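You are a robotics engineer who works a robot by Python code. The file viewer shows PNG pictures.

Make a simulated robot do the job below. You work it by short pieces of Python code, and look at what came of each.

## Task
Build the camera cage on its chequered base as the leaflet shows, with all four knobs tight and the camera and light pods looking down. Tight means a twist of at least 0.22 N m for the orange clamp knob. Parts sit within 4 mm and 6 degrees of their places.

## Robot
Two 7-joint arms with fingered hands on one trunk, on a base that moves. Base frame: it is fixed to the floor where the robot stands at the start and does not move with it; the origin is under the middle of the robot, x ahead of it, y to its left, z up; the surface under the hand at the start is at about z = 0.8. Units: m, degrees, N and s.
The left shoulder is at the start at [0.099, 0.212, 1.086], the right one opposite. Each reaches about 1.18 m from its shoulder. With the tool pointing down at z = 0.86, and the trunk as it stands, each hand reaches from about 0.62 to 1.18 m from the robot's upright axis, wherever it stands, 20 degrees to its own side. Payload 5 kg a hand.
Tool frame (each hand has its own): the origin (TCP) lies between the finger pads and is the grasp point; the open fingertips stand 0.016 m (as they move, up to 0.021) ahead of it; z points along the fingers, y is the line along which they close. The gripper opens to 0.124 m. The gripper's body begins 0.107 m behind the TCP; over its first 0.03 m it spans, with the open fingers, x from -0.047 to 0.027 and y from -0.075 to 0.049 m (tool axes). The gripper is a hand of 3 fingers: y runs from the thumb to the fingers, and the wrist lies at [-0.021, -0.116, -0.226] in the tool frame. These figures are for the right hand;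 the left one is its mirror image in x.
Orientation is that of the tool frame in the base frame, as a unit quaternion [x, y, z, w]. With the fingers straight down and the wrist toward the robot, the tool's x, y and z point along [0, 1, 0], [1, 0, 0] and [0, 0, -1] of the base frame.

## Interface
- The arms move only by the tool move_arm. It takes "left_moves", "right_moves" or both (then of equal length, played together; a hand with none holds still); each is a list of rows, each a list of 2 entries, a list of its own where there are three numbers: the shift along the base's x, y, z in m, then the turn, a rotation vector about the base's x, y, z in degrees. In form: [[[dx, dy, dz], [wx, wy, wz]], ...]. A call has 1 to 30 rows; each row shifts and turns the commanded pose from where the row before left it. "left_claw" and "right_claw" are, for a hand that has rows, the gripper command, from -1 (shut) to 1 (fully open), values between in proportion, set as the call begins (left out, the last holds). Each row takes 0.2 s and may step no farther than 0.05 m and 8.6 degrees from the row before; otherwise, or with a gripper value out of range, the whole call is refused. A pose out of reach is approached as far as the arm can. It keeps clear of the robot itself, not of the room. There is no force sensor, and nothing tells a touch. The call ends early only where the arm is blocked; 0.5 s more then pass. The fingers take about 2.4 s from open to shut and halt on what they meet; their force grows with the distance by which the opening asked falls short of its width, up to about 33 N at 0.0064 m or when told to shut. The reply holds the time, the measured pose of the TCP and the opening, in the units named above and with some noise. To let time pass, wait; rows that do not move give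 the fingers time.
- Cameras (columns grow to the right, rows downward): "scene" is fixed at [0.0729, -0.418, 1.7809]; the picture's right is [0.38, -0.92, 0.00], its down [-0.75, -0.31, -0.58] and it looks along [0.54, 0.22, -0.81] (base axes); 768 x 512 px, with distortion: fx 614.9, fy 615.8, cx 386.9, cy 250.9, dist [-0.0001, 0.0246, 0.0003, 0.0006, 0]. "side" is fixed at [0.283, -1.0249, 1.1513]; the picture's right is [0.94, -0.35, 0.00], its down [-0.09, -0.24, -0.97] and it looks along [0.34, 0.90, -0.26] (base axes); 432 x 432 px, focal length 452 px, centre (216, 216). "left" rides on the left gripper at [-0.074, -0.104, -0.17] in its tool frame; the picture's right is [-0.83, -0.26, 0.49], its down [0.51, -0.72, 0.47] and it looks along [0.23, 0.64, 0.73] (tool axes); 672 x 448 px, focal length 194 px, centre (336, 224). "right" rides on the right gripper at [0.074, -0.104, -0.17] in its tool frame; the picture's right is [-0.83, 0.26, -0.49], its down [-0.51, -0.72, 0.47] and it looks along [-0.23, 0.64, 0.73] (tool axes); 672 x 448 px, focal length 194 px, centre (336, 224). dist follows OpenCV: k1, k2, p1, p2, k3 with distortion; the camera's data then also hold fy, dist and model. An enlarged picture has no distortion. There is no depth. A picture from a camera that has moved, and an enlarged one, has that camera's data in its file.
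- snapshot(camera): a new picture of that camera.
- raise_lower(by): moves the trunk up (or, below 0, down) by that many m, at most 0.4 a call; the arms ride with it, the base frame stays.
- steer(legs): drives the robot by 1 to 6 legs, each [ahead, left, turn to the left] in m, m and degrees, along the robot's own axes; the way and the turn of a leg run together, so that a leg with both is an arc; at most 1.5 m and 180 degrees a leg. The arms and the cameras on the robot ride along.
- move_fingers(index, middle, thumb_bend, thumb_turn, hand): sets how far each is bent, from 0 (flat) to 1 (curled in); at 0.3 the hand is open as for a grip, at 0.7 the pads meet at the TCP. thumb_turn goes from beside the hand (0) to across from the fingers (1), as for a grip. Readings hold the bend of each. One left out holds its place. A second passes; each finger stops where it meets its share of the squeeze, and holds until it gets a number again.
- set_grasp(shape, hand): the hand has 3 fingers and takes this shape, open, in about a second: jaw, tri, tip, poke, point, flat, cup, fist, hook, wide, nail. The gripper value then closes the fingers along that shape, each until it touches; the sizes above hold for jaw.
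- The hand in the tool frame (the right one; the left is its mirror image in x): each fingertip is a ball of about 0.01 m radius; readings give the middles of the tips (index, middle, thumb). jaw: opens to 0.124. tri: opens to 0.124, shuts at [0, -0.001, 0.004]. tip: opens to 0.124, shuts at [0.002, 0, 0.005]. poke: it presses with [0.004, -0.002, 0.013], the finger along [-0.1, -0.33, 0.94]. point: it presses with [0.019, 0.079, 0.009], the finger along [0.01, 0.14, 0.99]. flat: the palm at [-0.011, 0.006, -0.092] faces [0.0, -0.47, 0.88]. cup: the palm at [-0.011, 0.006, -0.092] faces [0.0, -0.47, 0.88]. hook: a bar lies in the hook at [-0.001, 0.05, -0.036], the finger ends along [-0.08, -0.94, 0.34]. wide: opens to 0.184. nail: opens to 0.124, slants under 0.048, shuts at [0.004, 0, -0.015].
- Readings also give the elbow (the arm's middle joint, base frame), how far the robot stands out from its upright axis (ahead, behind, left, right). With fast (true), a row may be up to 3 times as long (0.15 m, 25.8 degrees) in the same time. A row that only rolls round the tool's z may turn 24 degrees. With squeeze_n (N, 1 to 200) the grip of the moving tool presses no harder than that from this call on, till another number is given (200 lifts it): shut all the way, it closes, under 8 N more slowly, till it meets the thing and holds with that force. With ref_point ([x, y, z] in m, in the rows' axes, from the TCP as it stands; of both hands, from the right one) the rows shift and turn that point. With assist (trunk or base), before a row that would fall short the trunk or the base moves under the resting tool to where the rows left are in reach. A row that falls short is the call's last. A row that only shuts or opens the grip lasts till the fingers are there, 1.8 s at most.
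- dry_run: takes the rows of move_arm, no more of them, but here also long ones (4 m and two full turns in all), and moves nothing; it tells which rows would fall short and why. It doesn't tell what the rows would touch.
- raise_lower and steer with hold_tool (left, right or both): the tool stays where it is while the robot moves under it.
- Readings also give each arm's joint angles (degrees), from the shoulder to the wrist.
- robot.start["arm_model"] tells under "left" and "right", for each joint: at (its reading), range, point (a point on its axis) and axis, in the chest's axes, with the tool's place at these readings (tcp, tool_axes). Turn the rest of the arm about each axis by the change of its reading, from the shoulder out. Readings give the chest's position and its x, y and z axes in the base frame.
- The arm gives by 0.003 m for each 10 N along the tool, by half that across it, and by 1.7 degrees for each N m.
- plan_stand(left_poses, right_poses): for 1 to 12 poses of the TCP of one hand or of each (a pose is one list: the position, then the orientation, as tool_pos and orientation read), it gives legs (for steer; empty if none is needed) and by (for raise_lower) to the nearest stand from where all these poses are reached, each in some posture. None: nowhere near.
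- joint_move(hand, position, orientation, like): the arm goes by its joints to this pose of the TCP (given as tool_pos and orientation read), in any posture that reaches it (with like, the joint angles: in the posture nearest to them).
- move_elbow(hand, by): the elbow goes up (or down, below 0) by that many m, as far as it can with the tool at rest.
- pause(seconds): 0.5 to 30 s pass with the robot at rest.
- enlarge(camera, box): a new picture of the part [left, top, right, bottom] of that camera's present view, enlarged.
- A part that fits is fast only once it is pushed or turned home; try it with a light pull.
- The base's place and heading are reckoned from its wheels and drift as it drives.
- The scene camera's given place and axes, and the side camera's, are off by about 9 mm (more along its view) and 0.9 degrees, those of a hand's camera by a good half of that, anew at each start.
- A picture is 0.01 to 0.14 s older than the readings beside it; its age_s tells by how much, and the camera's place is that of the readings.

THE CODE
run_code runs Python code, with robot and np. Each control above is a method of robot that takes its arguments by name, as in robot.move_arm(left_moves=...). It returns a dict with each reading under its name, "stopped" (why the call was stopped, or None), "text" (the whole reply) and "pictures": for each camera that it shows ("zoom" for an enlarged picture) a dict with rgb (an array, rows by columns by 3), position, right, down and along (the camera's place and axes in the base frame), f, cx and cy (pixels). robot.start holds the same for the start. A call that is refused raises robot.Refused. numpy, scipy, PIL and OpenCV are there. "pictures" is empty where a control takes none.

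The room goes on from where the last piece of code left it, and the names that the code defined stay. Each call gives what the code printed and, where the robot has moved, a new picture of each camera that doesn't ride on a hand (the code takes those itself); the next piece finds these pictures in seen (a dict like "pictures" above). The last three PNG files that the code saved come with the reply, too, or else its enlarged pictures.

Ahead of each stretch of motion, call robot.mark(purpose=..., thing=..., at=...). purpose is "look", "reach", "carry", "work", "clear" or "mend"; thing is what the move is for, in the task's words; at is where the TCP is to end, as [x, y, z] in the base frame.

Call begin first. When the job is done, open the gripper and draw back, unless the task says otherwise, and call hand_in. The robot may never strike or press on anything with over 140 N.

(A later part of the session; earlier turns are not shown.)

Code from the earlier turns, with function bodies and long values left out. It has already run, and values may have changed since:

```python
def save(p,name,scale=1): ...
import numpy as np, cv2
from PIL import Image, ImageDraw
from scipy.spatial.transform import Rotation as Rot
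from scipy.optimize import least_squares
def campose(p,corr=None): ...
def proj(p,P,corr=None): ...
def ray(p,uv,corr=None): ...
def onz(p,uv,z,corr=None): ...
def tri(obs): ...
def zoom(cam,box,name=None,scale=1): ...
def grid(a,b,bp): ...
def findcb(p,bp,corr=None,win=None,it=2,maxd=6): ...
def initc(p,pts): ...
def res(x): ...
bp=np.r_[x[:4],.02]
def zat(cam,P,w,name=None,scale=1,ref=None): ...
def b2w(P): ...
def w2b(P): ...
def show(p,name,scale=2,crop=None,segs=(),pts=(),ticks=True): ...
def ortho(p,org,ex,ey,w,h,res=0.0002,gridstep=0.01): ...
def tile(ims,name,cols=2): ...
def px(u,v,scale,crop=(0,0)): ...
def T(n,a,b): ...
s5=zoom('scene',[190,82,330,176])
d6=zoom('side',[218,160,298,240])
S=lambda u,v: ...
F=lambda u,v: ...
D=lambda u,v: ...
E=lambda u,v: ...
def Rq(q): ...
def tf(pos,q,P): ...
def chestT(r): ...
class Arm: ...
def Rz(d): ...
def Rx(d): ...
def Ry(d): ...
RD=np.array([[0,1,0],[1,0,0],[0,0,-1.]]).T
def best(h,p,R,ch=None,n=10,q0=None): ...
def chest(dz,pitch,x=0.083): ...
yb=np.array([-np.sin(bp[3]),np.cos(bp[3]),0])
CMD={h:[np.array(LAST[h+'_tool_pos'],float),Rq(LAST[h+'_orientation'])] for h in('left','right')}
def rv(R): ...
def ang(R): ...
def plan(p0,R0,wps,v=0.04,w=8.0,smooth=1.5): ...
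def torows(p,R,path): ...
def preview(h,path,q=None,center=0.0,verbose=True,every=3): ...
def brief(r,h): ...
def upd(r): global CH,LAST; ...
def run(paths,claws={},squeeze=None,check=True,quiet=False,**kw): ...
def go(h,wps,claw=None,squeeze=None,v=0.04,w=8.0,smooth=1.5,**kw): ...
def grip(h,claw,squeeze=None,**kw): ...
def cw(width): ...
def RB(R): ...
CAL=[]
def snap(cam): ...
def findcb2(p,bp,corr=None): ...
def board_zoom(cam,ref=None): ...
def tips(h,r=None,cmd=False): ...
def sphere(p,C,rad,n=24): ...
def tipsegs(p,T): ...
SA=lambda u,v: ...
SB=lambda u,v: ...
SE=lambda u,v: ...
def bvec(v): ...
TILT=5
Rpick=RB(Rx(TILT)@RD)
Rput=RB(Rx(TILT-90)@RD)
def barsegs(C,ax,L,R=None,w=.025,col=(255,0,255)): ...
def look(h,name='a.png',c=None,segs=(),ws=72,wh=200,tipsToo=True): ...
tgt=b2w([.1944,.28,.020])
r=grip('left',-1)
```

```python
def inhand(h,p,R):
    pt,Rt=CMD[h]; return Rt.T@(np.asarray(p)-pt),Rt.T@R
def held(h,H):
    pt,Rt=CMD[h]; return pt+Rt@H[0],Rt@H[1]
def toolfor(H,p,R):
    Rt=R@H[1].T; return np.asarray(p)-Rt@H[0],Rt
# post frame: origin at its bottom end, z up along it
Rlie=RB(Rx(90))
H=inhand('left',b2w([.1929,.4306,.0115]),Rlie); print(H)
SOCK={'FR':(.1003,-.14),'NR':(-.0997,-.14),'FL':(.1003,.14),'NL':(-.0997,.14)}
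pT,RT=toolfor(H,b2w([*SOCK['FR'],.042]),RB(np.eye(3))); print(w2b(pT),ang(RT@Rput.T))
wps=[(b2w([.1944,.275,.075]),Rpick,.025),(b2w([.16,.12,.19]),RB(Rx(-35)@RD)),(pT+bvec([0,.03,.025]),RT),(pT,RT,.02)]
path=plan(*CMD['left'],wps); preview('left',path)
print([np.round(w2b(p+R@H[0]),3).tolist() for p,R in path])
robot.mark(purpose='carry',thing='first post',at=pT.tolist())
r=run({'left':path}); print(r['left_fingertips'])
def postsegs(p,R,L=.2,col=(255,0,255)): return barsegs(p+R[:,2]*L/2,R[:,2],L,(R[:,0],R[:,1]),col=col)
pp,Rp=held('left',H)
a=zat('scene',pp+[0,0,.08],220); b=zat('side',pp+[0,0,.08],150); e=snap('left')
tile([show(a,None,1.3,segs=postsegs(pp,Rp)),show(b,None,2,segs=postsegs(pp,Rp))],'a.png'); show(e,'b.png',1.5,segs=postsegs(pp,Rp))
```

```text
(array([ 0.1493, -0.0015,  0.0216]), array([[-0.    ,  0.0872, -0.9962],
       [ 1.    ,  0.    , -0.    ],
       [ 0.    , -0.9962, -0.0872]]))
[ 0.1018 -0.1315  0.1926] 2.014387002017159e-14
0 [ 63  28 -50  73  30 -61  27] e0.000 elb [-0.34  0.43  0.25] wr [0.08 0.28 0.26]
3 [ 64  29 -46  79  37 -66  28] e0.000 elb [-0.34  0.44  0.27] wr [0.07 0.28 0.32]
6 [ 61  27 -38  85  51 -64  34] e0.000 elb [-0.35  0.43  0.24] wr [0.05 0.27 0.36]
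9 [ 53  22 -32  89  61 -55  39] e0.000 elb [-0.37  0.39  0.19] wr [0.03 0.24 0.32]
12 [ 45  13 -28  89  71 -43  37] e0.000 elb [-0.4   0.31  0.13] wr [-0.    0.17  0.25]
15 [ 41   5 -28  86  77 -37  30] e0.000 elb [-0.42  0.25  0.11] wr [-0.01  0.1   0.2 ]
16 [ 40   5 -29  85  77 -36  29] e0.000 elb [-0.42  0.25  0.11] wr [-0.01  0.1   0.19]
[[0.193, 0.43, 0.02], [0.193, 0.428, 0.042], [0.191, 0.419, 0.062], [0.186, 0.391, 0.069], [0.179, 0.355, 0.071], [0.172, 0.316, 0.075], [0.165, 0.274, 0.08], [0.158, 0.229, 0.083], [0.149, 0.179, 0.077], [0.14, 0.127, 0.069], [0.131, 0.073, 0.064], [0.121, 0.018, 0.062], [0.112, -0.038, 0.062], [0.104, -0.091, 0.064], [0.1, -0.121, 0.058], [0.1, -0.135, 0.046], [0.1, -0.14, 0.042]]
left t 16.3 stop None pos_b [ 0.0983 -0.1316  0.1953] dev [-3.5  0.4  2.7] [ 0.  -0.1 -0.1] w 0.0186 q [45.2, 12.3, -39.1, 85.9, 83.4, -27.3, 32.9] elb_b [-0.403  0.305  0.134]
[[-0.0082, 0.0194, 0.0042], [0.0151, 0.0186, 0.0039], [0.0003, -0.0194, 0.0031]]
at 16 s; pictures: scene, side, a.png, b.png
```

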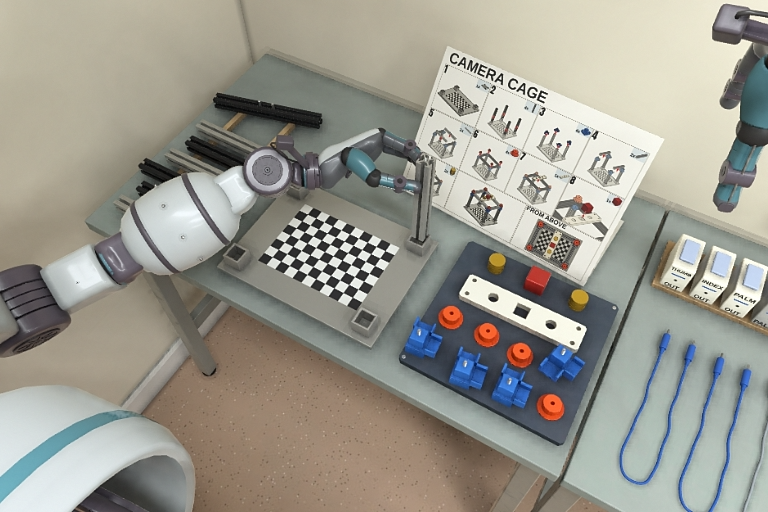

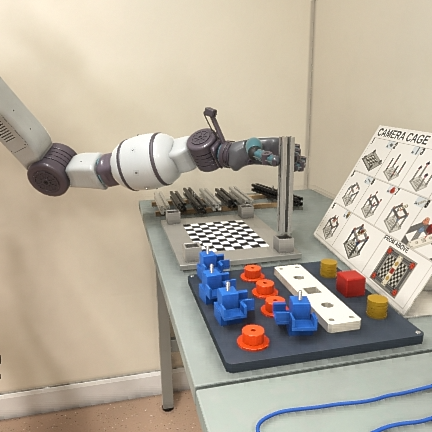

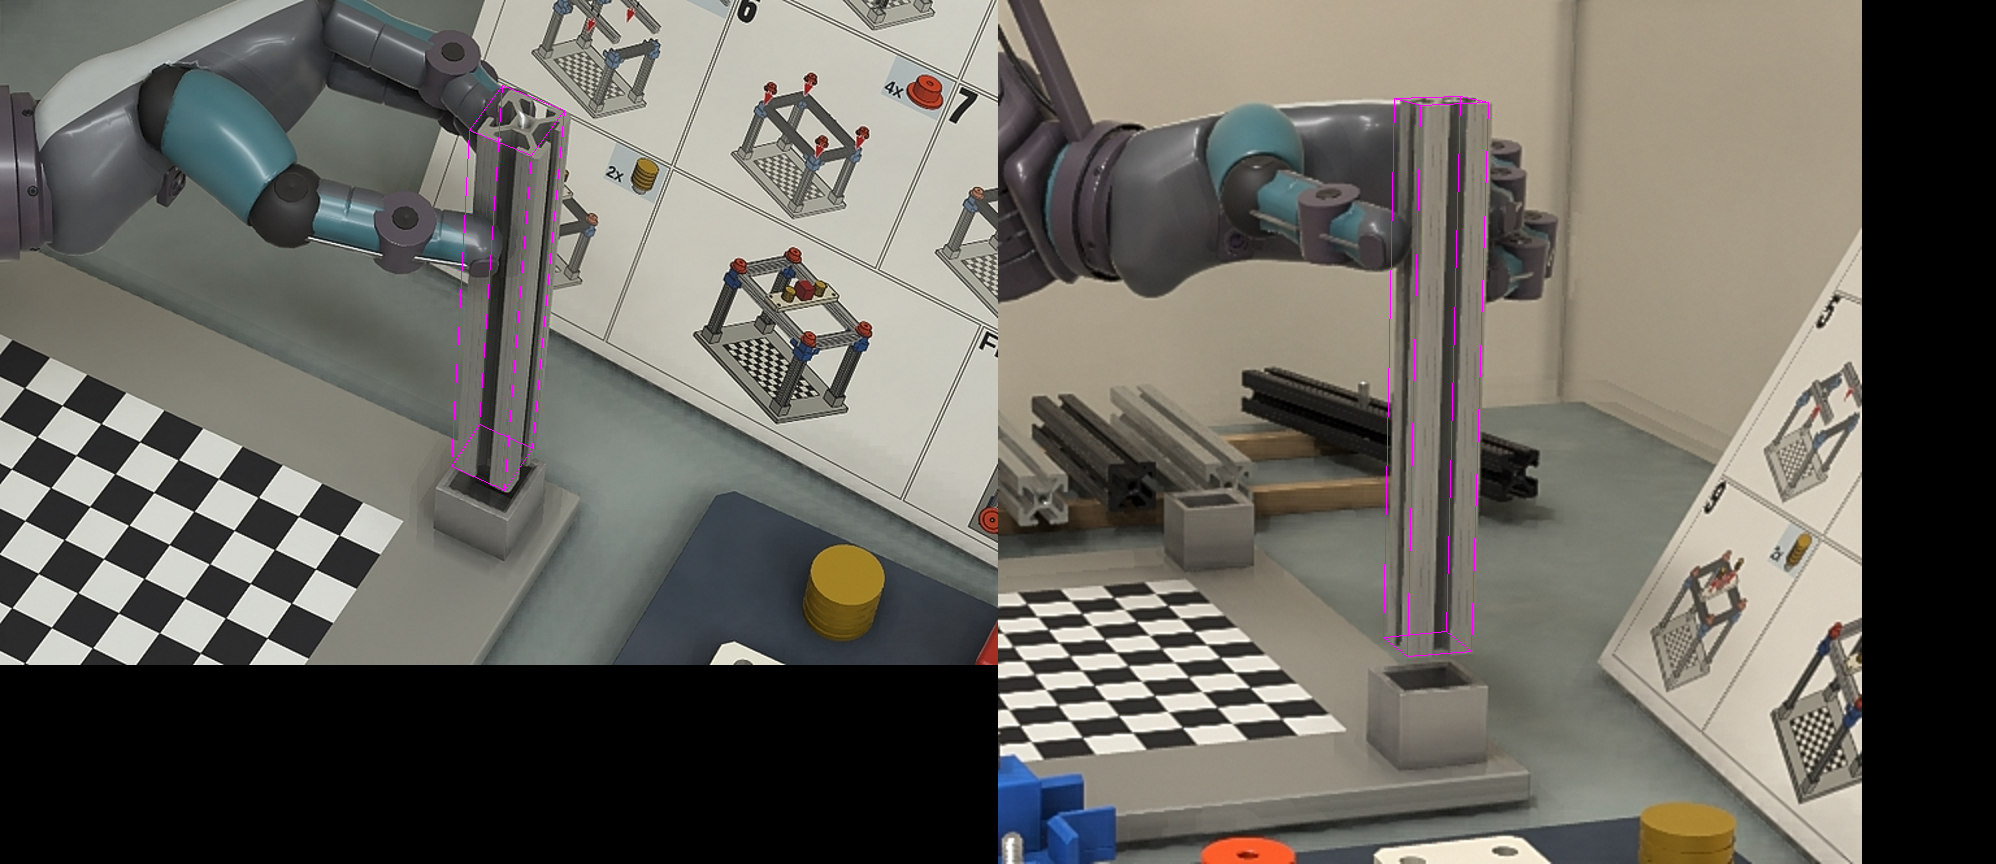

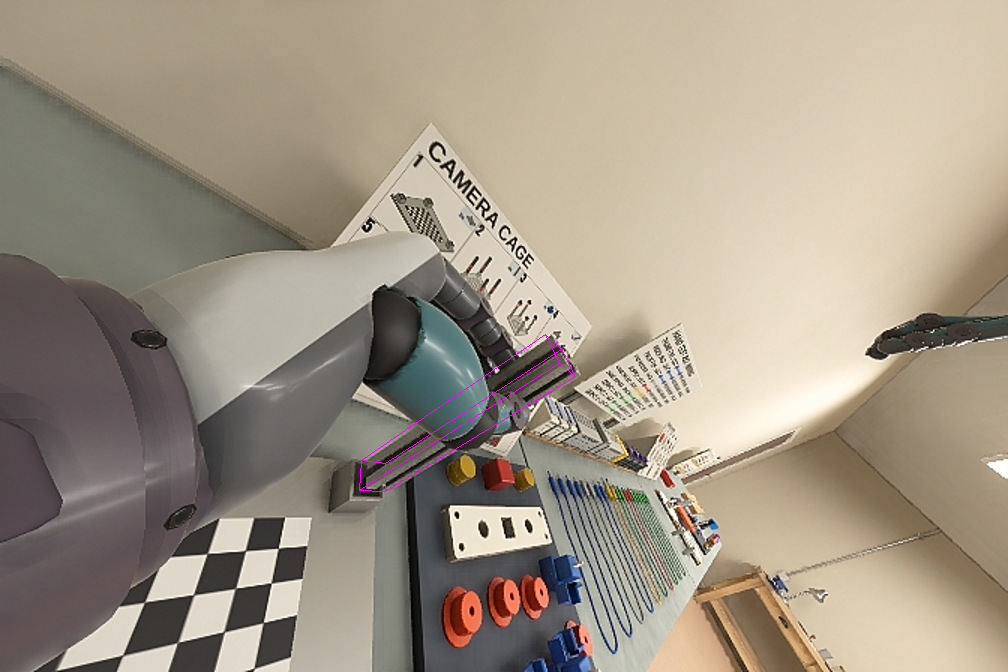

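```python
def cropat(p,P,half,scale,segs=(),pts=()):
    u=proj(p,P); l,t=int(u[0]-half),int(u[1]-half); cr=(l,t,l+2*half,t+2*half)
    return show(p,None,scale,crop=cr,segs=segs,pts=pts),cr
def ticks(segs,f=.12):
    out=[]
    for s_ in segs:
        a_,b_=np.asarray(s_[0]),np.asarray(s_[1]); L_=np.linalg.norm(b_-a_); d=(b_-a_)/L_*min(.003,L_/4)
        out+= [(a_,a_+d)+tuple(s_[2:]),(b_,b_-d)+tuple(s_[2:])]
    return out
def ends(pp,Rp,L=.2,name='a.png',pics=None):
    pics=pics or [zat(c_,P,w_) for P in (pp+Rp[:,2]*L,pp) for c_,w_ in(('scene',128),('side',72))]
    ims=[];crs=[]
    for k,p in enumerate(pics):
        P=pp+Rp[:,2]*L if k<2 else pp
        im,cr=cropat(p,P,100,4,segs=ticks(postsegs(pp,Rp,L))); ims.append(im); crs.append(cr)
    tile(ims,name); return pics,crs
pics,crs=ends(pp,Rp)
z=board_zoom('left'); print(z['fit']); CAL.append(z)
ims=[Image.fromarray(z['rgb'])]; tile(ims,'b.png',1)
```

```text
(array([ 0.0056, -0.0097,  0.0045, -0.0035,  0.008 ,  0.0006]), 8, 0.07619869181524326)
at 16 s; pictures: a.png, b.png
```

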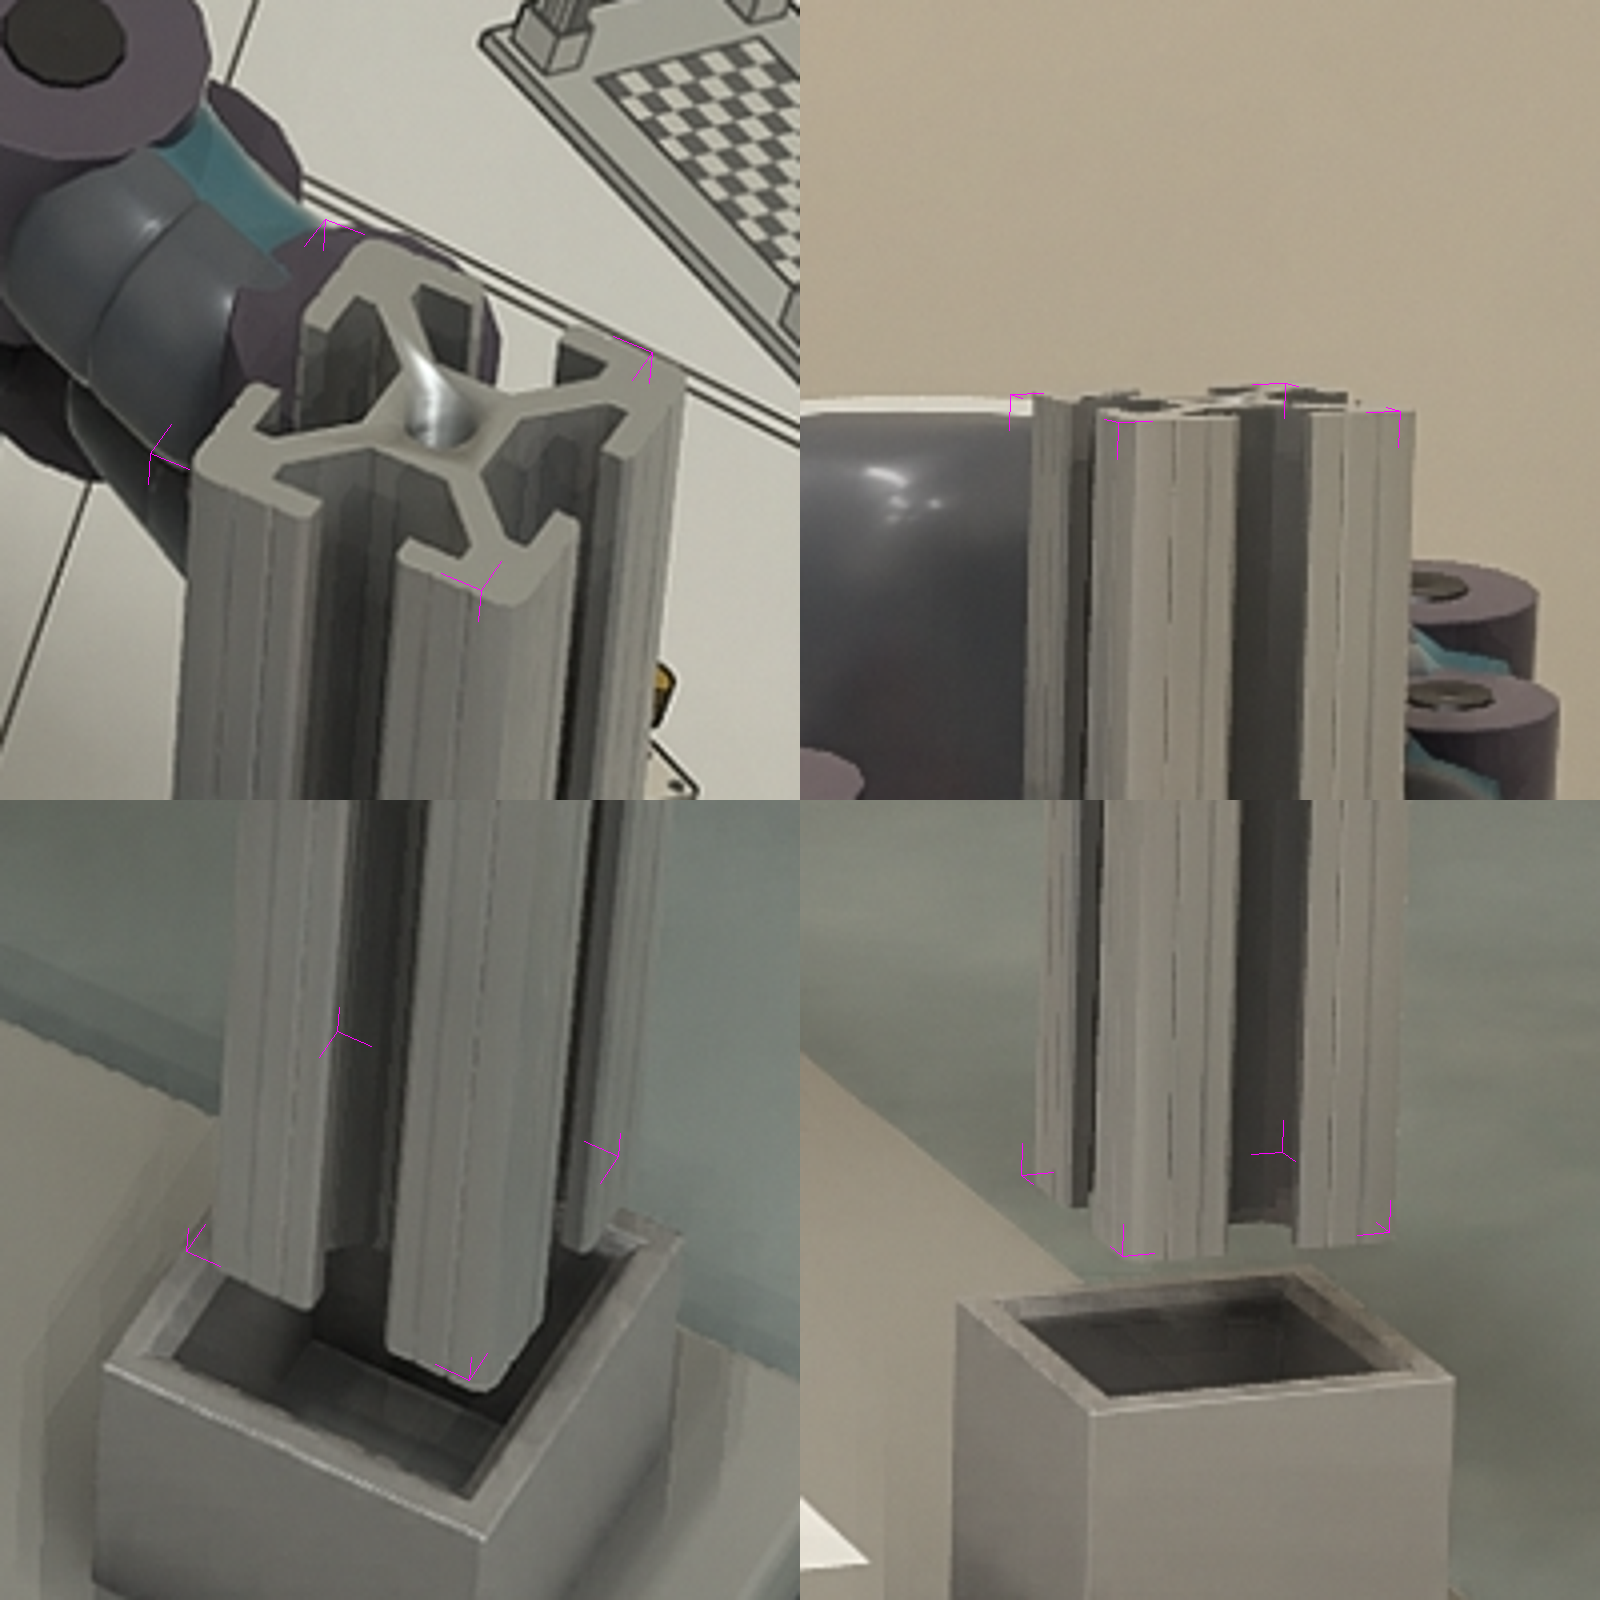

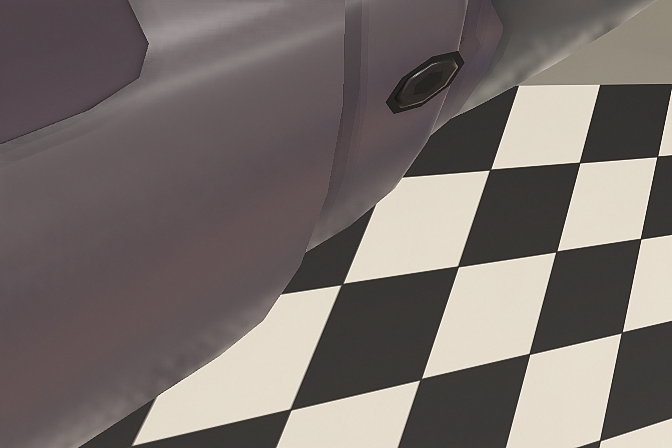

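```python
def tilepx(crs,k,u,v,half=100,scale=4,cols=2):
    w=2*half*scale; return px(u-(k%cols)*w,v-(k//cols)*w,scale,crs[k][:2])
def fitpose(obs,p0,R0,sp=.004,sa=3.,spx=.5,verbose=True):
    """obs: (picture, model point, pixel)"""
    def f(x):
        R=Rot.from_rotvec(x[3:]).as_matrix()@R0; p=p0+x[:3]
        return np.r_[np.concatenate([(proj(pc,p+R@np.asarray(m,float))-uv)/spx for pc,m,uv in obs]),x[:3]/sp,x[3:]/np.radians(sa)]
    s=least_squares(f,np.zeros(6),loss='soft_l1',x_scale=[.001]*3+[.01]*3); x=s.x
    if verbose: print('shift_b mm',np.round(Rz(-np.degrees(bp[3]))@x[:3]*1000,2),'rot_b',np.round(np.degrees(Rz(-np.degrees(bp[3]))@x[3:]),2),'res px',np.round(np.linalg.norm(s.fun[:-6].reshape(-1,2),axis=1)*spx,1))
    return p0+x[:3],Rot.from_rotvec(x[3:]).as_matrix()@R0
def picks(pics,crs,lst,**kw): return [(pics[k],np.array(m)/1000.,tilepx(crs,k,u,v,**kw)) for k,m,u,v in lst]
W_,S_=12.5,3.2
obs=picks(pics,crs,[(0,(-W_,S_,200),307,517),(0,(-W_,-S_,200),401,563),(0,(-S_,-W_,200),578,524),(0,(S_,-W_,200),620,458),(0,(W_,-S_,200),573,326),(0,(W_,S_,200),484,285),(0,(S_,W_,200),302,320),(0,(-S_,W_,200),253,384),
 (1,(-S_,-W_,200),1240,419),(1,(S_,-W_,200),1312,415),(2,(-W_,S_,0),309,1310),(2,(-W_,-S_,0),386,1349),(2,(-S_,-W_,0),544,1319),(2,(S_,-W_,0),586,1255),(3,(-S_,-W_,0),1224,1254),(3,(S_,-W_,0),1297,1247)])
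p1_,R1_=fitpose(obs,pp,Rp); print(w2b(p1_),w2b(p1_+R1_[:,2]*.2))
print('socket',[w2b(tri([(pics[2],tilepx(crs,2,*a_)),(pics[3],tilepx(crs,3,*b_))])[0]) for a_,b_ in [((105,1366),(957,1302)),((485,1540),(1090,1415)),((683,1233),(1454,1379))]])
TRAIN=[(pics,p1_,R1_)]
```

```text
shift_b mm [-0.54 -2.2   0.2 ] rot_b [ 0.23  0.07 -0.56] res px [1.  2.5 1.5 1.8 1.6 0.5 0.7 0.9 2.  1.9 1.  0.8 1.7 0.3 0.1 1.1]
[ 0.0998 -0.1422  0.0422] [ 0.1    -0.143   0.2422]
socket [array([ 0.0835, -0.123 ,  0.029 ]), array([ 0.0833, -0.1569,  0.0292]), array([ 0.1176, -0.1566,  0.0292])]
at 16 s; pictures: none, as the robot has not moved
```

```python
SOCK={'FR':(.1003,-.1398),'NR':(-.0997,-.1398),'FL':(.1003,.1402),'NL':(-.0997,.1402)}
H=inhand('left',p1_,R1_)
def postT(s,z): return toolfor(H,b2w([*SOCK[s],z]),RB(np.eye(3)))
robot.mark(purpose='carry',thing='first post',at=postT('FR',0)[0].tolist())
r=go('left',[(*postT('FR',.036),.004),(*postT('FR',.024),.005),(*postT('FR',-.003),.007)]); print(r['left_fingertips'])
pp,Rp=held('left',H); pics,crs=ends(pp,Rp)
```

```text
left t 18.7 stop None pos_b [ 0.0995 -0.1277  0.1539] dev [-2.4  1.1  6.5] [-0.3 -0.6 -0.1] w 0.0186 q [42.5, 10.3, -36.9, 81.6, 90.5, -27.6, 21.2] elb_b [-0.416  0.287  0.119]
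[[-0.0082, 0.0194, 0.0042], [0.0151, 0.0186, 0.0039], [-0.0009, -0.0213, 0.0028]]
at 19 s; pictures: scene, side, a.png
```

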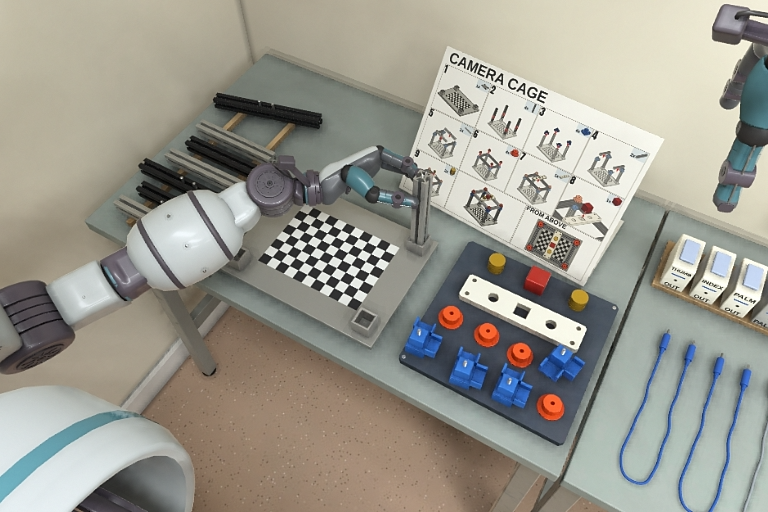

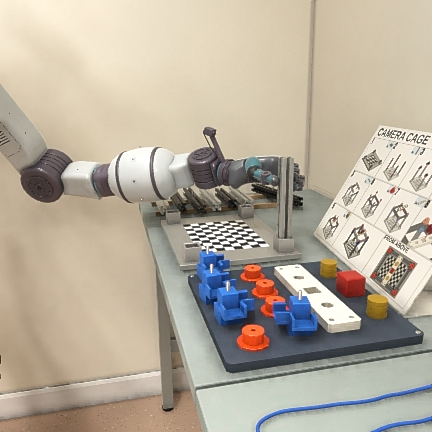

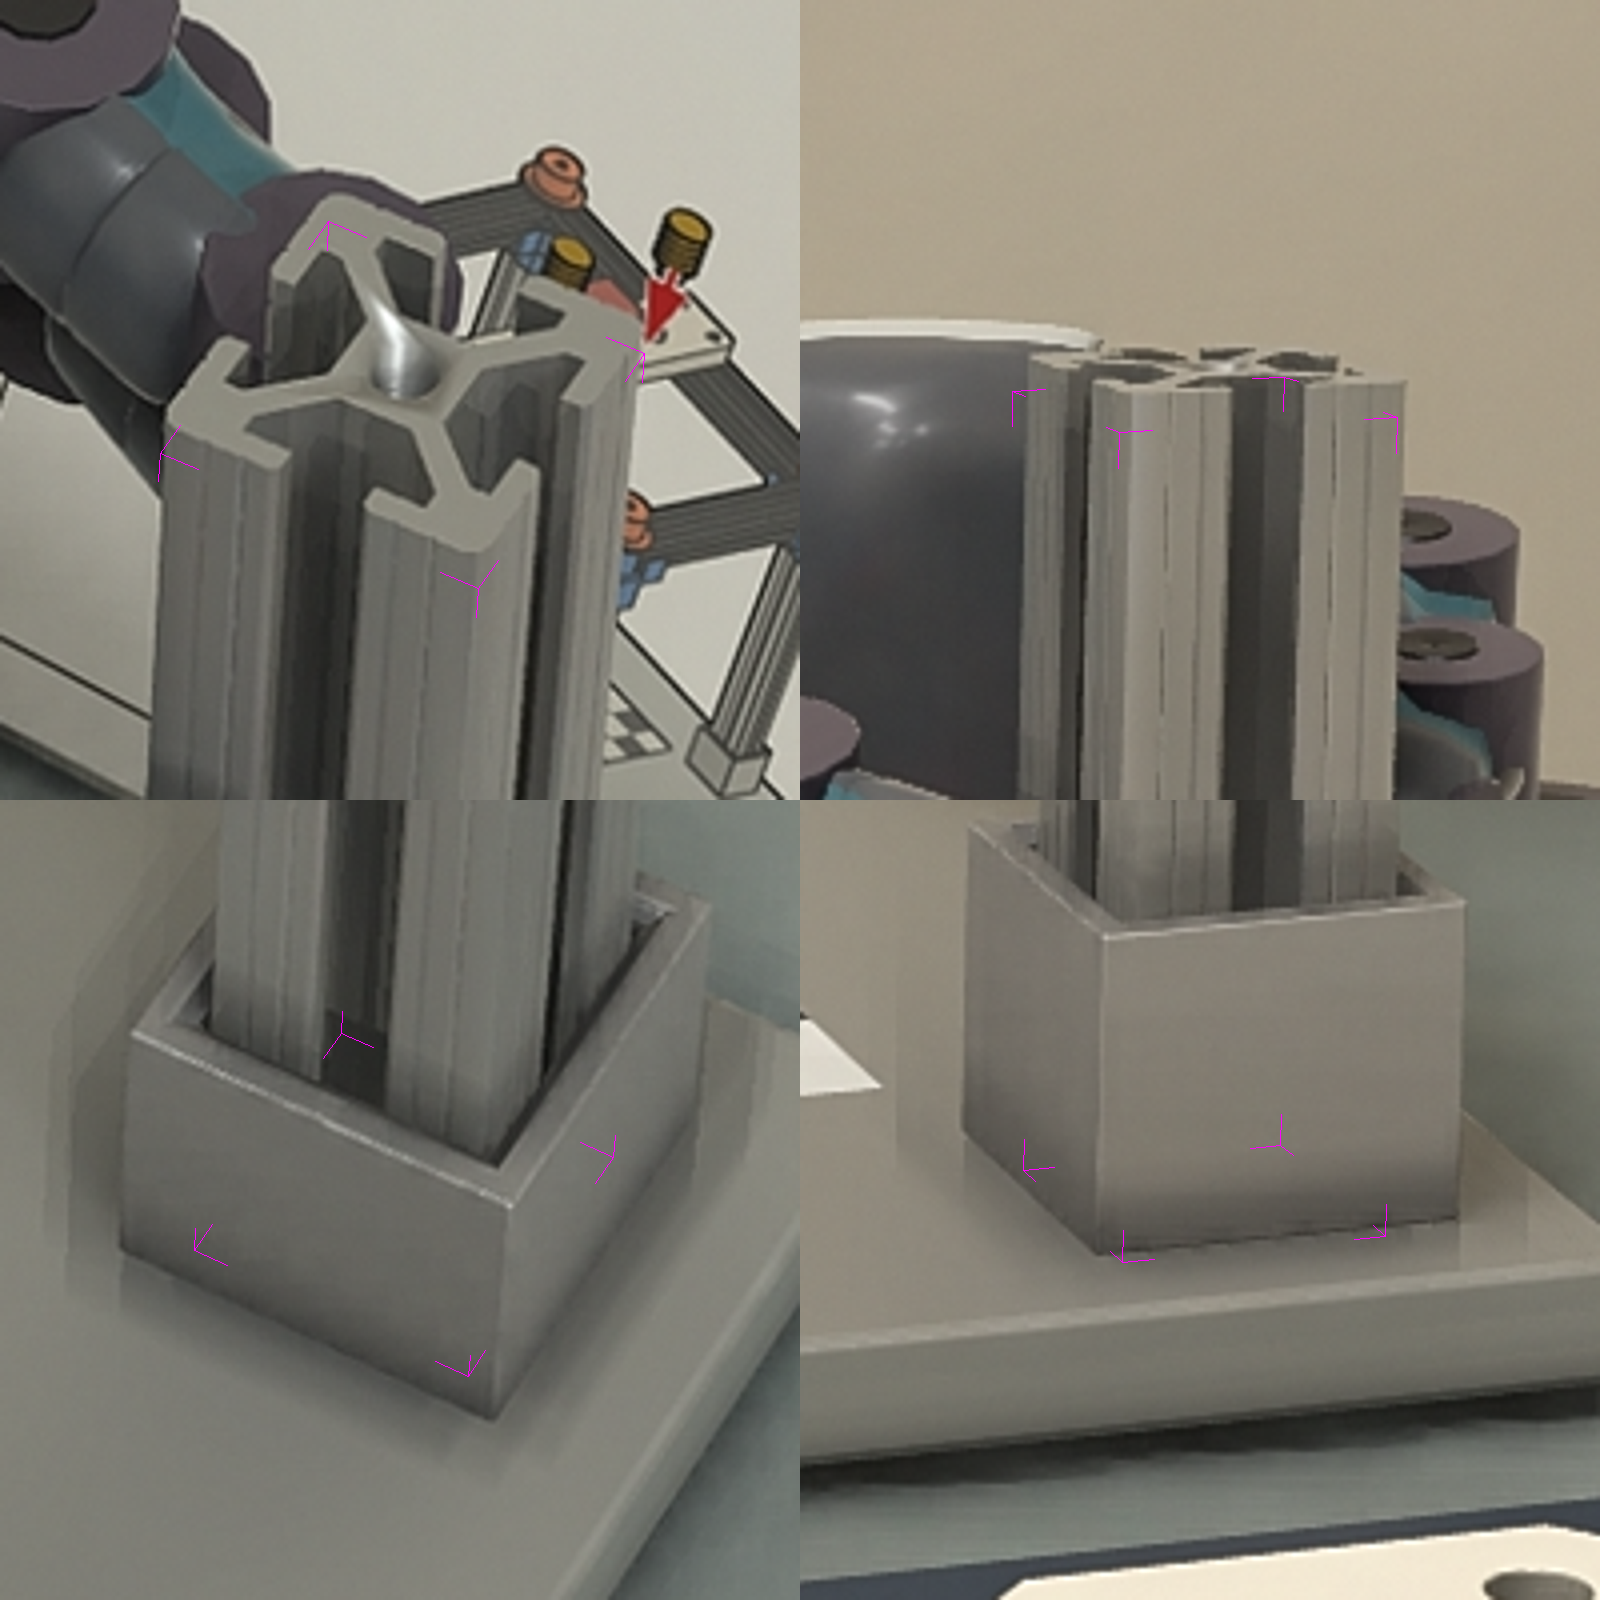

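```python
def phase(p,q,P,half=60):
    """shift in px of the patch round P between two pictures of the same box"""
    u=proj(p,P).astype(int); f=lambda z:cv2.cvtColor(z['rgb'],cv2.COLOR_RGB2GRAY).astype(np.float32)
    A_=f(p)[u[1]-half//2:u[1]+half//2,u[0]-half//2:u[0]+half//2]; B_=f(q)[u[1]-half:u[1]+half,u[0]-half:u[0]+half]
    m=cv2.matchTemplate(B_,A_,cv2.TM_CCOEFF_NORMED); _,mx,_,l=cv2.minMaxLoc(m); x_,y_=l
    sub=lambda a_,b_,c_:(a_-c_)/(2*(a_-2*b_+c_))
    dx=sub(*m[y_,x_-1:x_+2]) if 0<x_<m.shape[1]-1 else 0; dy=sub(*m[y_-1:y_+2,x_]) if 0<y_<m.shape[0]-1 else 0
    dist=np.linalg.norm(np.asarray(P)-p['position'])
    return np.round(np.array([x_+dx-(half-half//2),-(y_+dy-(half-half//2))])*dist/p['f']*1000,2),round(mx,2)
Ptop=b2w([*SOCK['FR'],.2]); Psock=b2w([SOCK['FR'][0],SOCK['FR'][1]-.017,.02])
t0=zat('side',Ptop,72); k0=zat('side',Psock,72)
robot.mark(purpose='work',thing='first post',at=postT('FR',-.0055)[0].tolist())
r=go('left',[(*postT('FR',-.0055),.003)],smooth=1)
print(phase(t0,zat('side',Ptop,72),Ptop,80),phase(k0,zat('side',Psock,72),Psock,100))
r=go('left',[(*postT('FR',.002),.004)],smooth=1)
print(phase(t0,zat('side',Ptop,72),Ptop,80),phase(k0,zat('side',Psock,72),Psock,100))
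```

```text
left t 19.4 stop None pos_b [ 0.0977 -0.1279  0.1519] dev [-4.2  1.1  7. ] [-0.2 -0.3 -0. ] w 0.0186 q [42.4, 10.4, -37.0, 81.7, 90.3, -27.5, 21.8] elb_b [-0.416  0.287  0.119]
(array([-0.71, -0.01]), 0.97) (array([-0.05,  0.01]), 0.99)
left t 20.3 stop None pos_b [ 0.098  -0.128   0.1561] dev [-3.9  1.   3.7] [-0.  -0.1  0. ] w 0.0185 q [42.8, 10.8, -37.4, 82.3, 89.0, -27.4, 23.8] elb_b [-0.417  0.291  0.12 ]
(array([0.22, 3.  ]), 0.95) (array([-0.15,  0.01]), 0.98)
at 20 s; pictures: scene, side, 102_zoom.png, 105_zoom.png, 106_zoom.png
```

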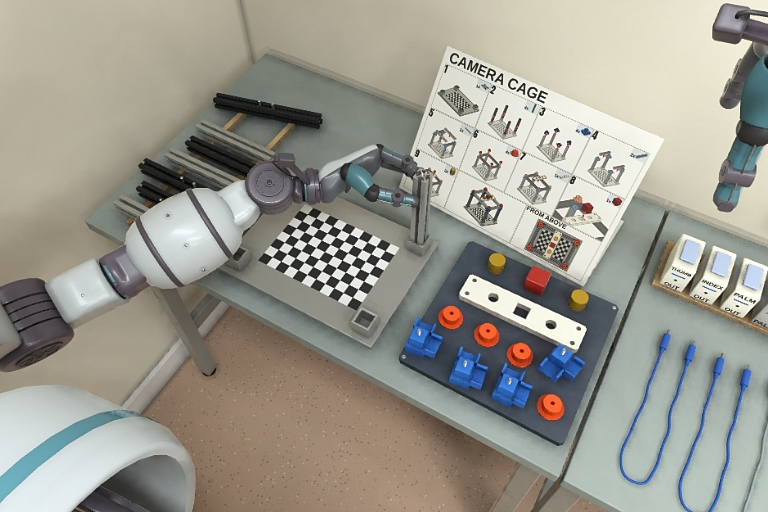

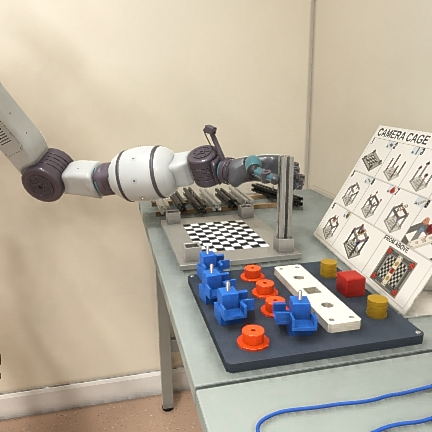

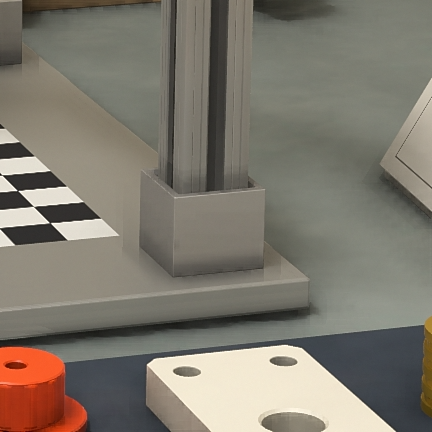

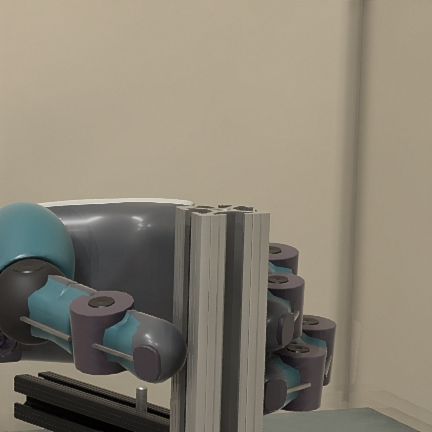

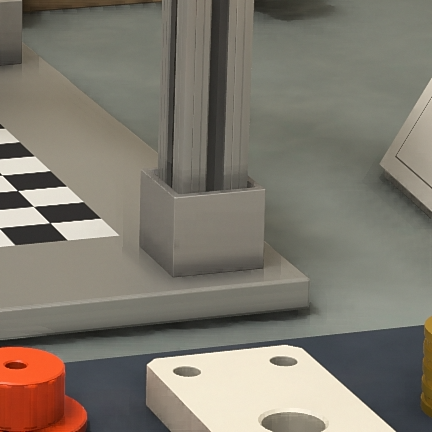

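```python
obs=picks(pics,crs,[(0,(-W_,S_,200),276,472),(0,(-W_,-S_,200),366,507),(0,(-S_,-W_,200),538,473),(0,(S_,-W_,200),581,407),(0,(W_,-S_,200),535,277),(0,(W_,S_,200),447,238),(0,(S_,W_,200),272,274),(0,(-S_,W_,200),224,339),
 (1,(-S_,-W_,200),1230,389),(1,(S_,-W_,200),1305,384)])
p2_,R2_=fitpose(obs,pp,Rp); print(w2b(p2_+R2_[:,2]*.2))
# heights from the side picture alone, on the known vertical faces
def onplane(p,uv,P0,n):
    t,d=ray(p,uv); return t+d*((np.asarray(P0)-t)@n/(d@n))
yf=b2w([.1,-.1398-.017,0]); yp=b2w([.1,-.1398-.0125,0])
for n,uv in [('sock top',(1105,935)),('sock top',(1464,901)),('sock bot',(1099,1253)),('sock bot',(1458,1218))]: print(n,w2b(onplane(pics[3],tilepx(crs,3,*uv),yf,yb)))
for uv in [(1230,389),(1305,384)]: print('post top',w2b(onplane(pics[1],tilepx(crs,1,*uv),yp,yb)))
P_=TRAIN[0][0]; 
for k,uv in [(1,(1240,419)),(3,(1224,1254))]:
    u=proj(P_[k],p1_+R1_[:,2]*.2*(k==1))
print('len',np.linalg.norm(tri([(s5,px(983,541,1.8)),(d6,px(565,692-460,2,(0,90)))])[0]-tri([(s5,px(265,233,1.8)),(d6,px(350,552-460,2,(0,90)))])[0]))
zz=zat('scene',b2w([-.1,-.14,.015]),128); im,cr=cropat(zz,b2w([-.1,-.14,.015]),100,5); im.save('a.png')
rr=snap('right'); z2=zat('right',b2w([-.1,-.14,.015]),112,ref=rr); show(z2,'b.png',2)
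```

```text
shift_b mm [ 1.58 -2.67  2.93] rot_b [-0.81 -0.37 -0.34] res px [0.7 1.4 1.7 1.2 1.8 0.5 1.  0.8 1.2 2.1]
[ 0.1006 -0.1396  0.1999]
sock top [ 0.0837 -0.1568  0.0296]
sock top [ 0.1173 -0.1568  0.0296]
sock bot [ 0.0838 -0.1568 -0.0001]
sock bot [ 0.1177 -0.1568 -0.0002]
post top [ 0.0976 -0.1523  0.2002]
post top [ 0.1044 -0.1523  0.2003]
len 0.20113896804584747
at 20 s; pictures: a.png, b.png
```

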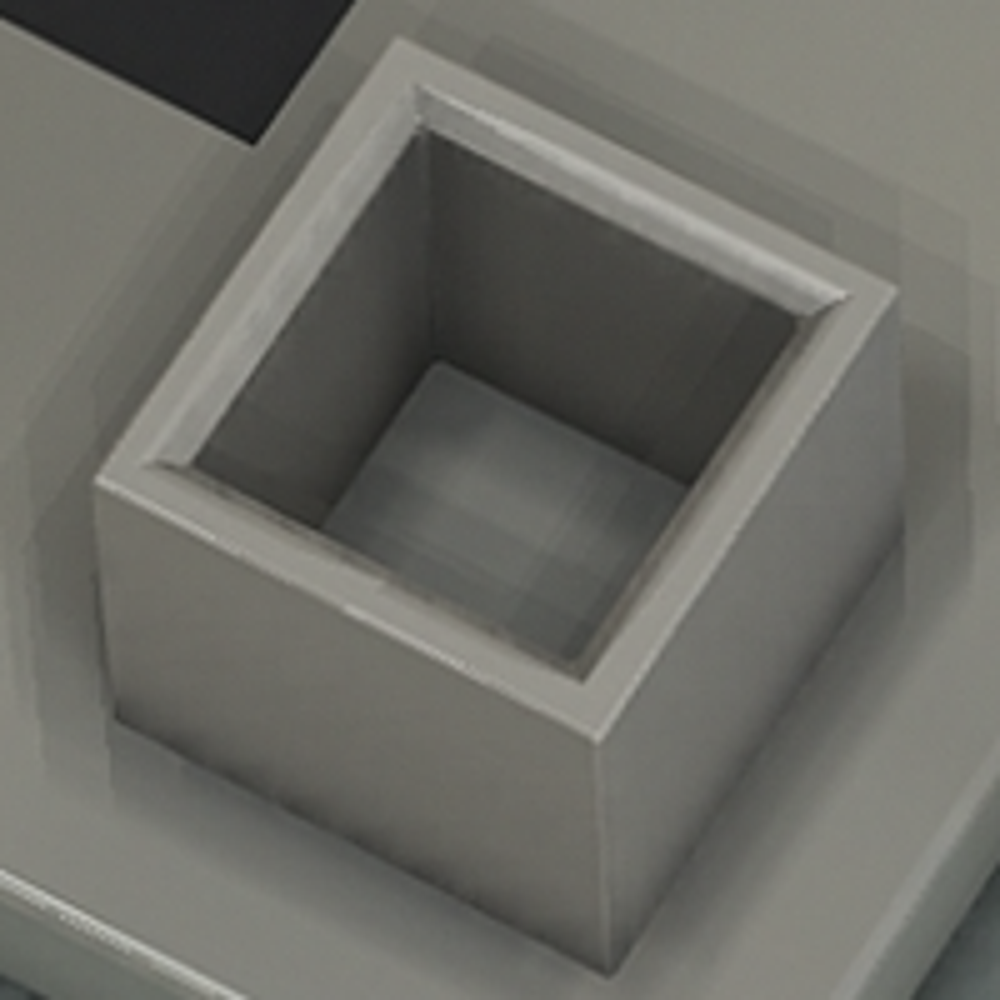

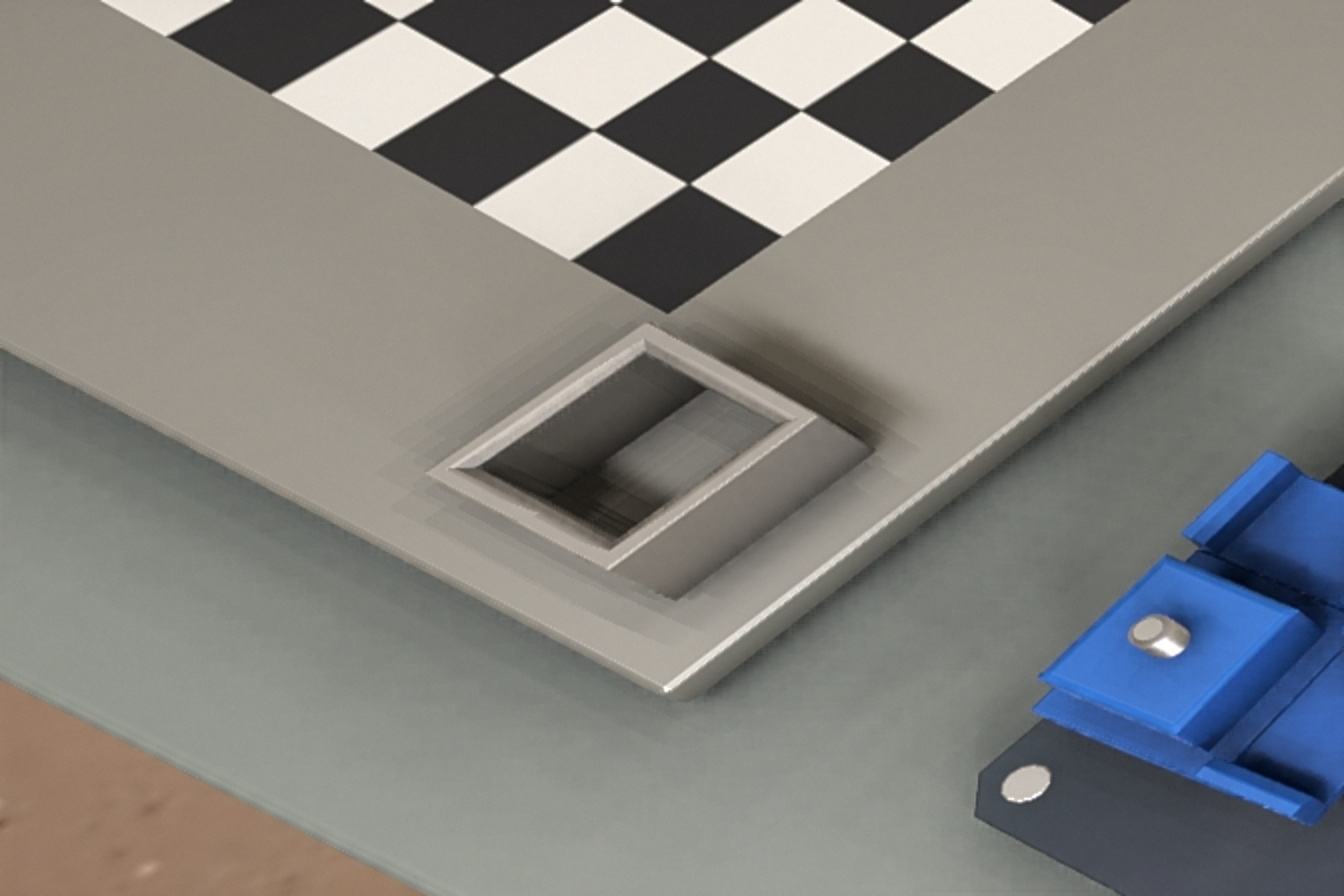

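```python
robot.mark(purpose='work',thing='first post',at=postT('FR',-.004)[0].tolist())
r=go('left',[(*postT('FR',-.004),.004)],smooth=1)
def pickpost_wps(x):
    return [(b2w([x+.0015,.275,.075]),Rpick),(b2w([x+.0015,.28,.04]),Rpick,.02),(b2w([x+.002,.28,.028]),Rpick,.008),(b2w([x+.005,.28,.020]),Rpick,.006)]
p0=CMD['left'][0]
robot.mark(purpose='clear',thing='first post',at=(p0+bvec([0,.04,.008])).tolist())
r=grip('left',cw(.032))
wps=[(p0+bvec([0,.04,.008]),CMD['left'][1],.02),(b2w([.125,.12,.15]),RB(Rx(-35)@RD))]+pickpost_wps(.1404)
path=plan(*CMD['left'],wps); preview('left',path)
robot.mark(purpose='reach',thing='second post',at=wps[-1][0].tolist())
r=run({'left':path}); print(r['left_fingertips'])
a,b,e=look('left')
```

```text
left t 21.4 stop None pos_b [ 0.0988 -0.1281  0.1529] dev [-3.2  0.8  6.5] [-0.2 -0.2  0.1] w 0.0185 q [42.4, 10.4, -37.0, 81.9, 90.0, -27.5, 22.0] elb_b [-0.419  0.288  0.119]
left t 22.9 stop None pos_b [ 0.0984 -0.1272  0.1503] dev [-3.4  1.7  3.9] [-0.1 -0.2 -0. ] w 0.0325 q [42.4, 10.4, -37.0, 81.8, 90.0, -27.5, 22.0] elb_b [-0.419  0.288  0.119]
0 [ 43  10 -37  81  91 -28  21] e0.000 elb [-0.42  0.29  0.12] wr [-0.02  0.1   0.14]
3 [ 46  19 -39  85  84 -31  30] e0.000 elb [-0.41  0.36  0.15] wr [-0.01  0.17  0.19]
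6 [ 54  29 -44  90  67 -42  42] e0.000 elb [-0.39  0.44  0.21] wr [0.   0.24 0.27]
9 [ 62  35 -49  91  56 -55  42] e0.000 elb [-0.37  0.48  0.26] wr [0.01 0.27 0.33]
12 [ 66  37 -56  88  42 -62  39] e0.000 elb [-0.36  0.49  0.29] wr [0.02 0.28 0.32]
15 [ 66  37 -60  85  34 -62  37] e0.000 elb [-0.36  0.49  0.29] wr [0.03 0.28 0.27]
18 [ 65  36 -61  82  33 -60  37] e0.000 elb [-0.36  0.49  0.28] wr [0.03 0.28 0.25]
19 [ 65  36 -61  82  33 -60  37] e0.000 elb [-0.36  0.48  0.28] wr [0.03 0.28 0.25]
left t 25.5 stop stopped in row 11 (left hand): the arm was blocked; the commanded pose is now the measured one pos_b [0.122  0.1201 0.1482] dev [ -43.2 -155.7  128.2] [-39.8   4.9   0.2] w 0.0334 q [59.0, 33.8, -45.8, 91.9, 57.7, -53.2, 42.8] elb_b [-0.382  0.474  0.251]
t: 25.5
left_tool_pos: [0.7922, 0.0437, 0.9612]
left_orientation: [0.714, 0.632, -0.226, 0.2]
left_grip_width: 0.0334
left_shape: jaw
left_bend: [0.6, 0.6, 0.59, 1.0]
left_fingertips: [[-0.0083, 0.025, 0.005], [0.0148, 0.0259, 0.0042], [-0.0001, -0.0271, 0.0037]]
left_joint angles: [59.0, 33.8, -45.8, 91.9, 57.7, -53.2, 42.8]
left_elbow: [0.3362, 0.4573, 1.0639]
right_tool_pos: [0.6075, -0.5705, 1.347]
right_orientation: [0.708, 0.707, 0.0, -0.001]
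right_grip_width: 0.1234
right_shape: jaw
right_bend: [0.3, 0.3, 0.3, 0.97]
right_fingertips: [[0.0093, 0.0709, 0.0034], [-0.0164, 0.0718, 0.0051], [0.0005, -0.0726, 0.0015]]
right_joint angles: [16.0, 104.8, 14.7, 101.8, 97.9, -65.9, 16.6]
right_elbow: [0.0674, -0.6707, 1.4723]
left joints allow a turn about the tool's z of: [180.0, -150.0]
trunk travel left (down, up): [-0.525, 0.039]
robot x, y, heading: [0.0016, 0.0003, -0.1]
stands out: [0.87, 0.26, 0.553, 0.755]
chest position: [0.0155, -0.0018, 1.3477]
chest axes: [[0.9645, 0.0002, -0.2641], [-0.0001, 1.0, 0.0005], [0.2641, -0.0005, 0.9645]]
stopped in row 11 (left hand): the arm was blocked; the commanded pose is now the measured one
Traceback (most recent call last):
  File "code34", line 12, in <module>
    r=run({'left':path}); print(r['left_fingertips'])
  File "code21", line 55, in run
    if r['stopped']: print(r['text']); raise RuntimeError('stopped')
                                       ^^^^^^^^^^^^^^^^^^^^^^^^^^^^^
RuntimeError: stopped
at 26 s; pictures: scene, side
```

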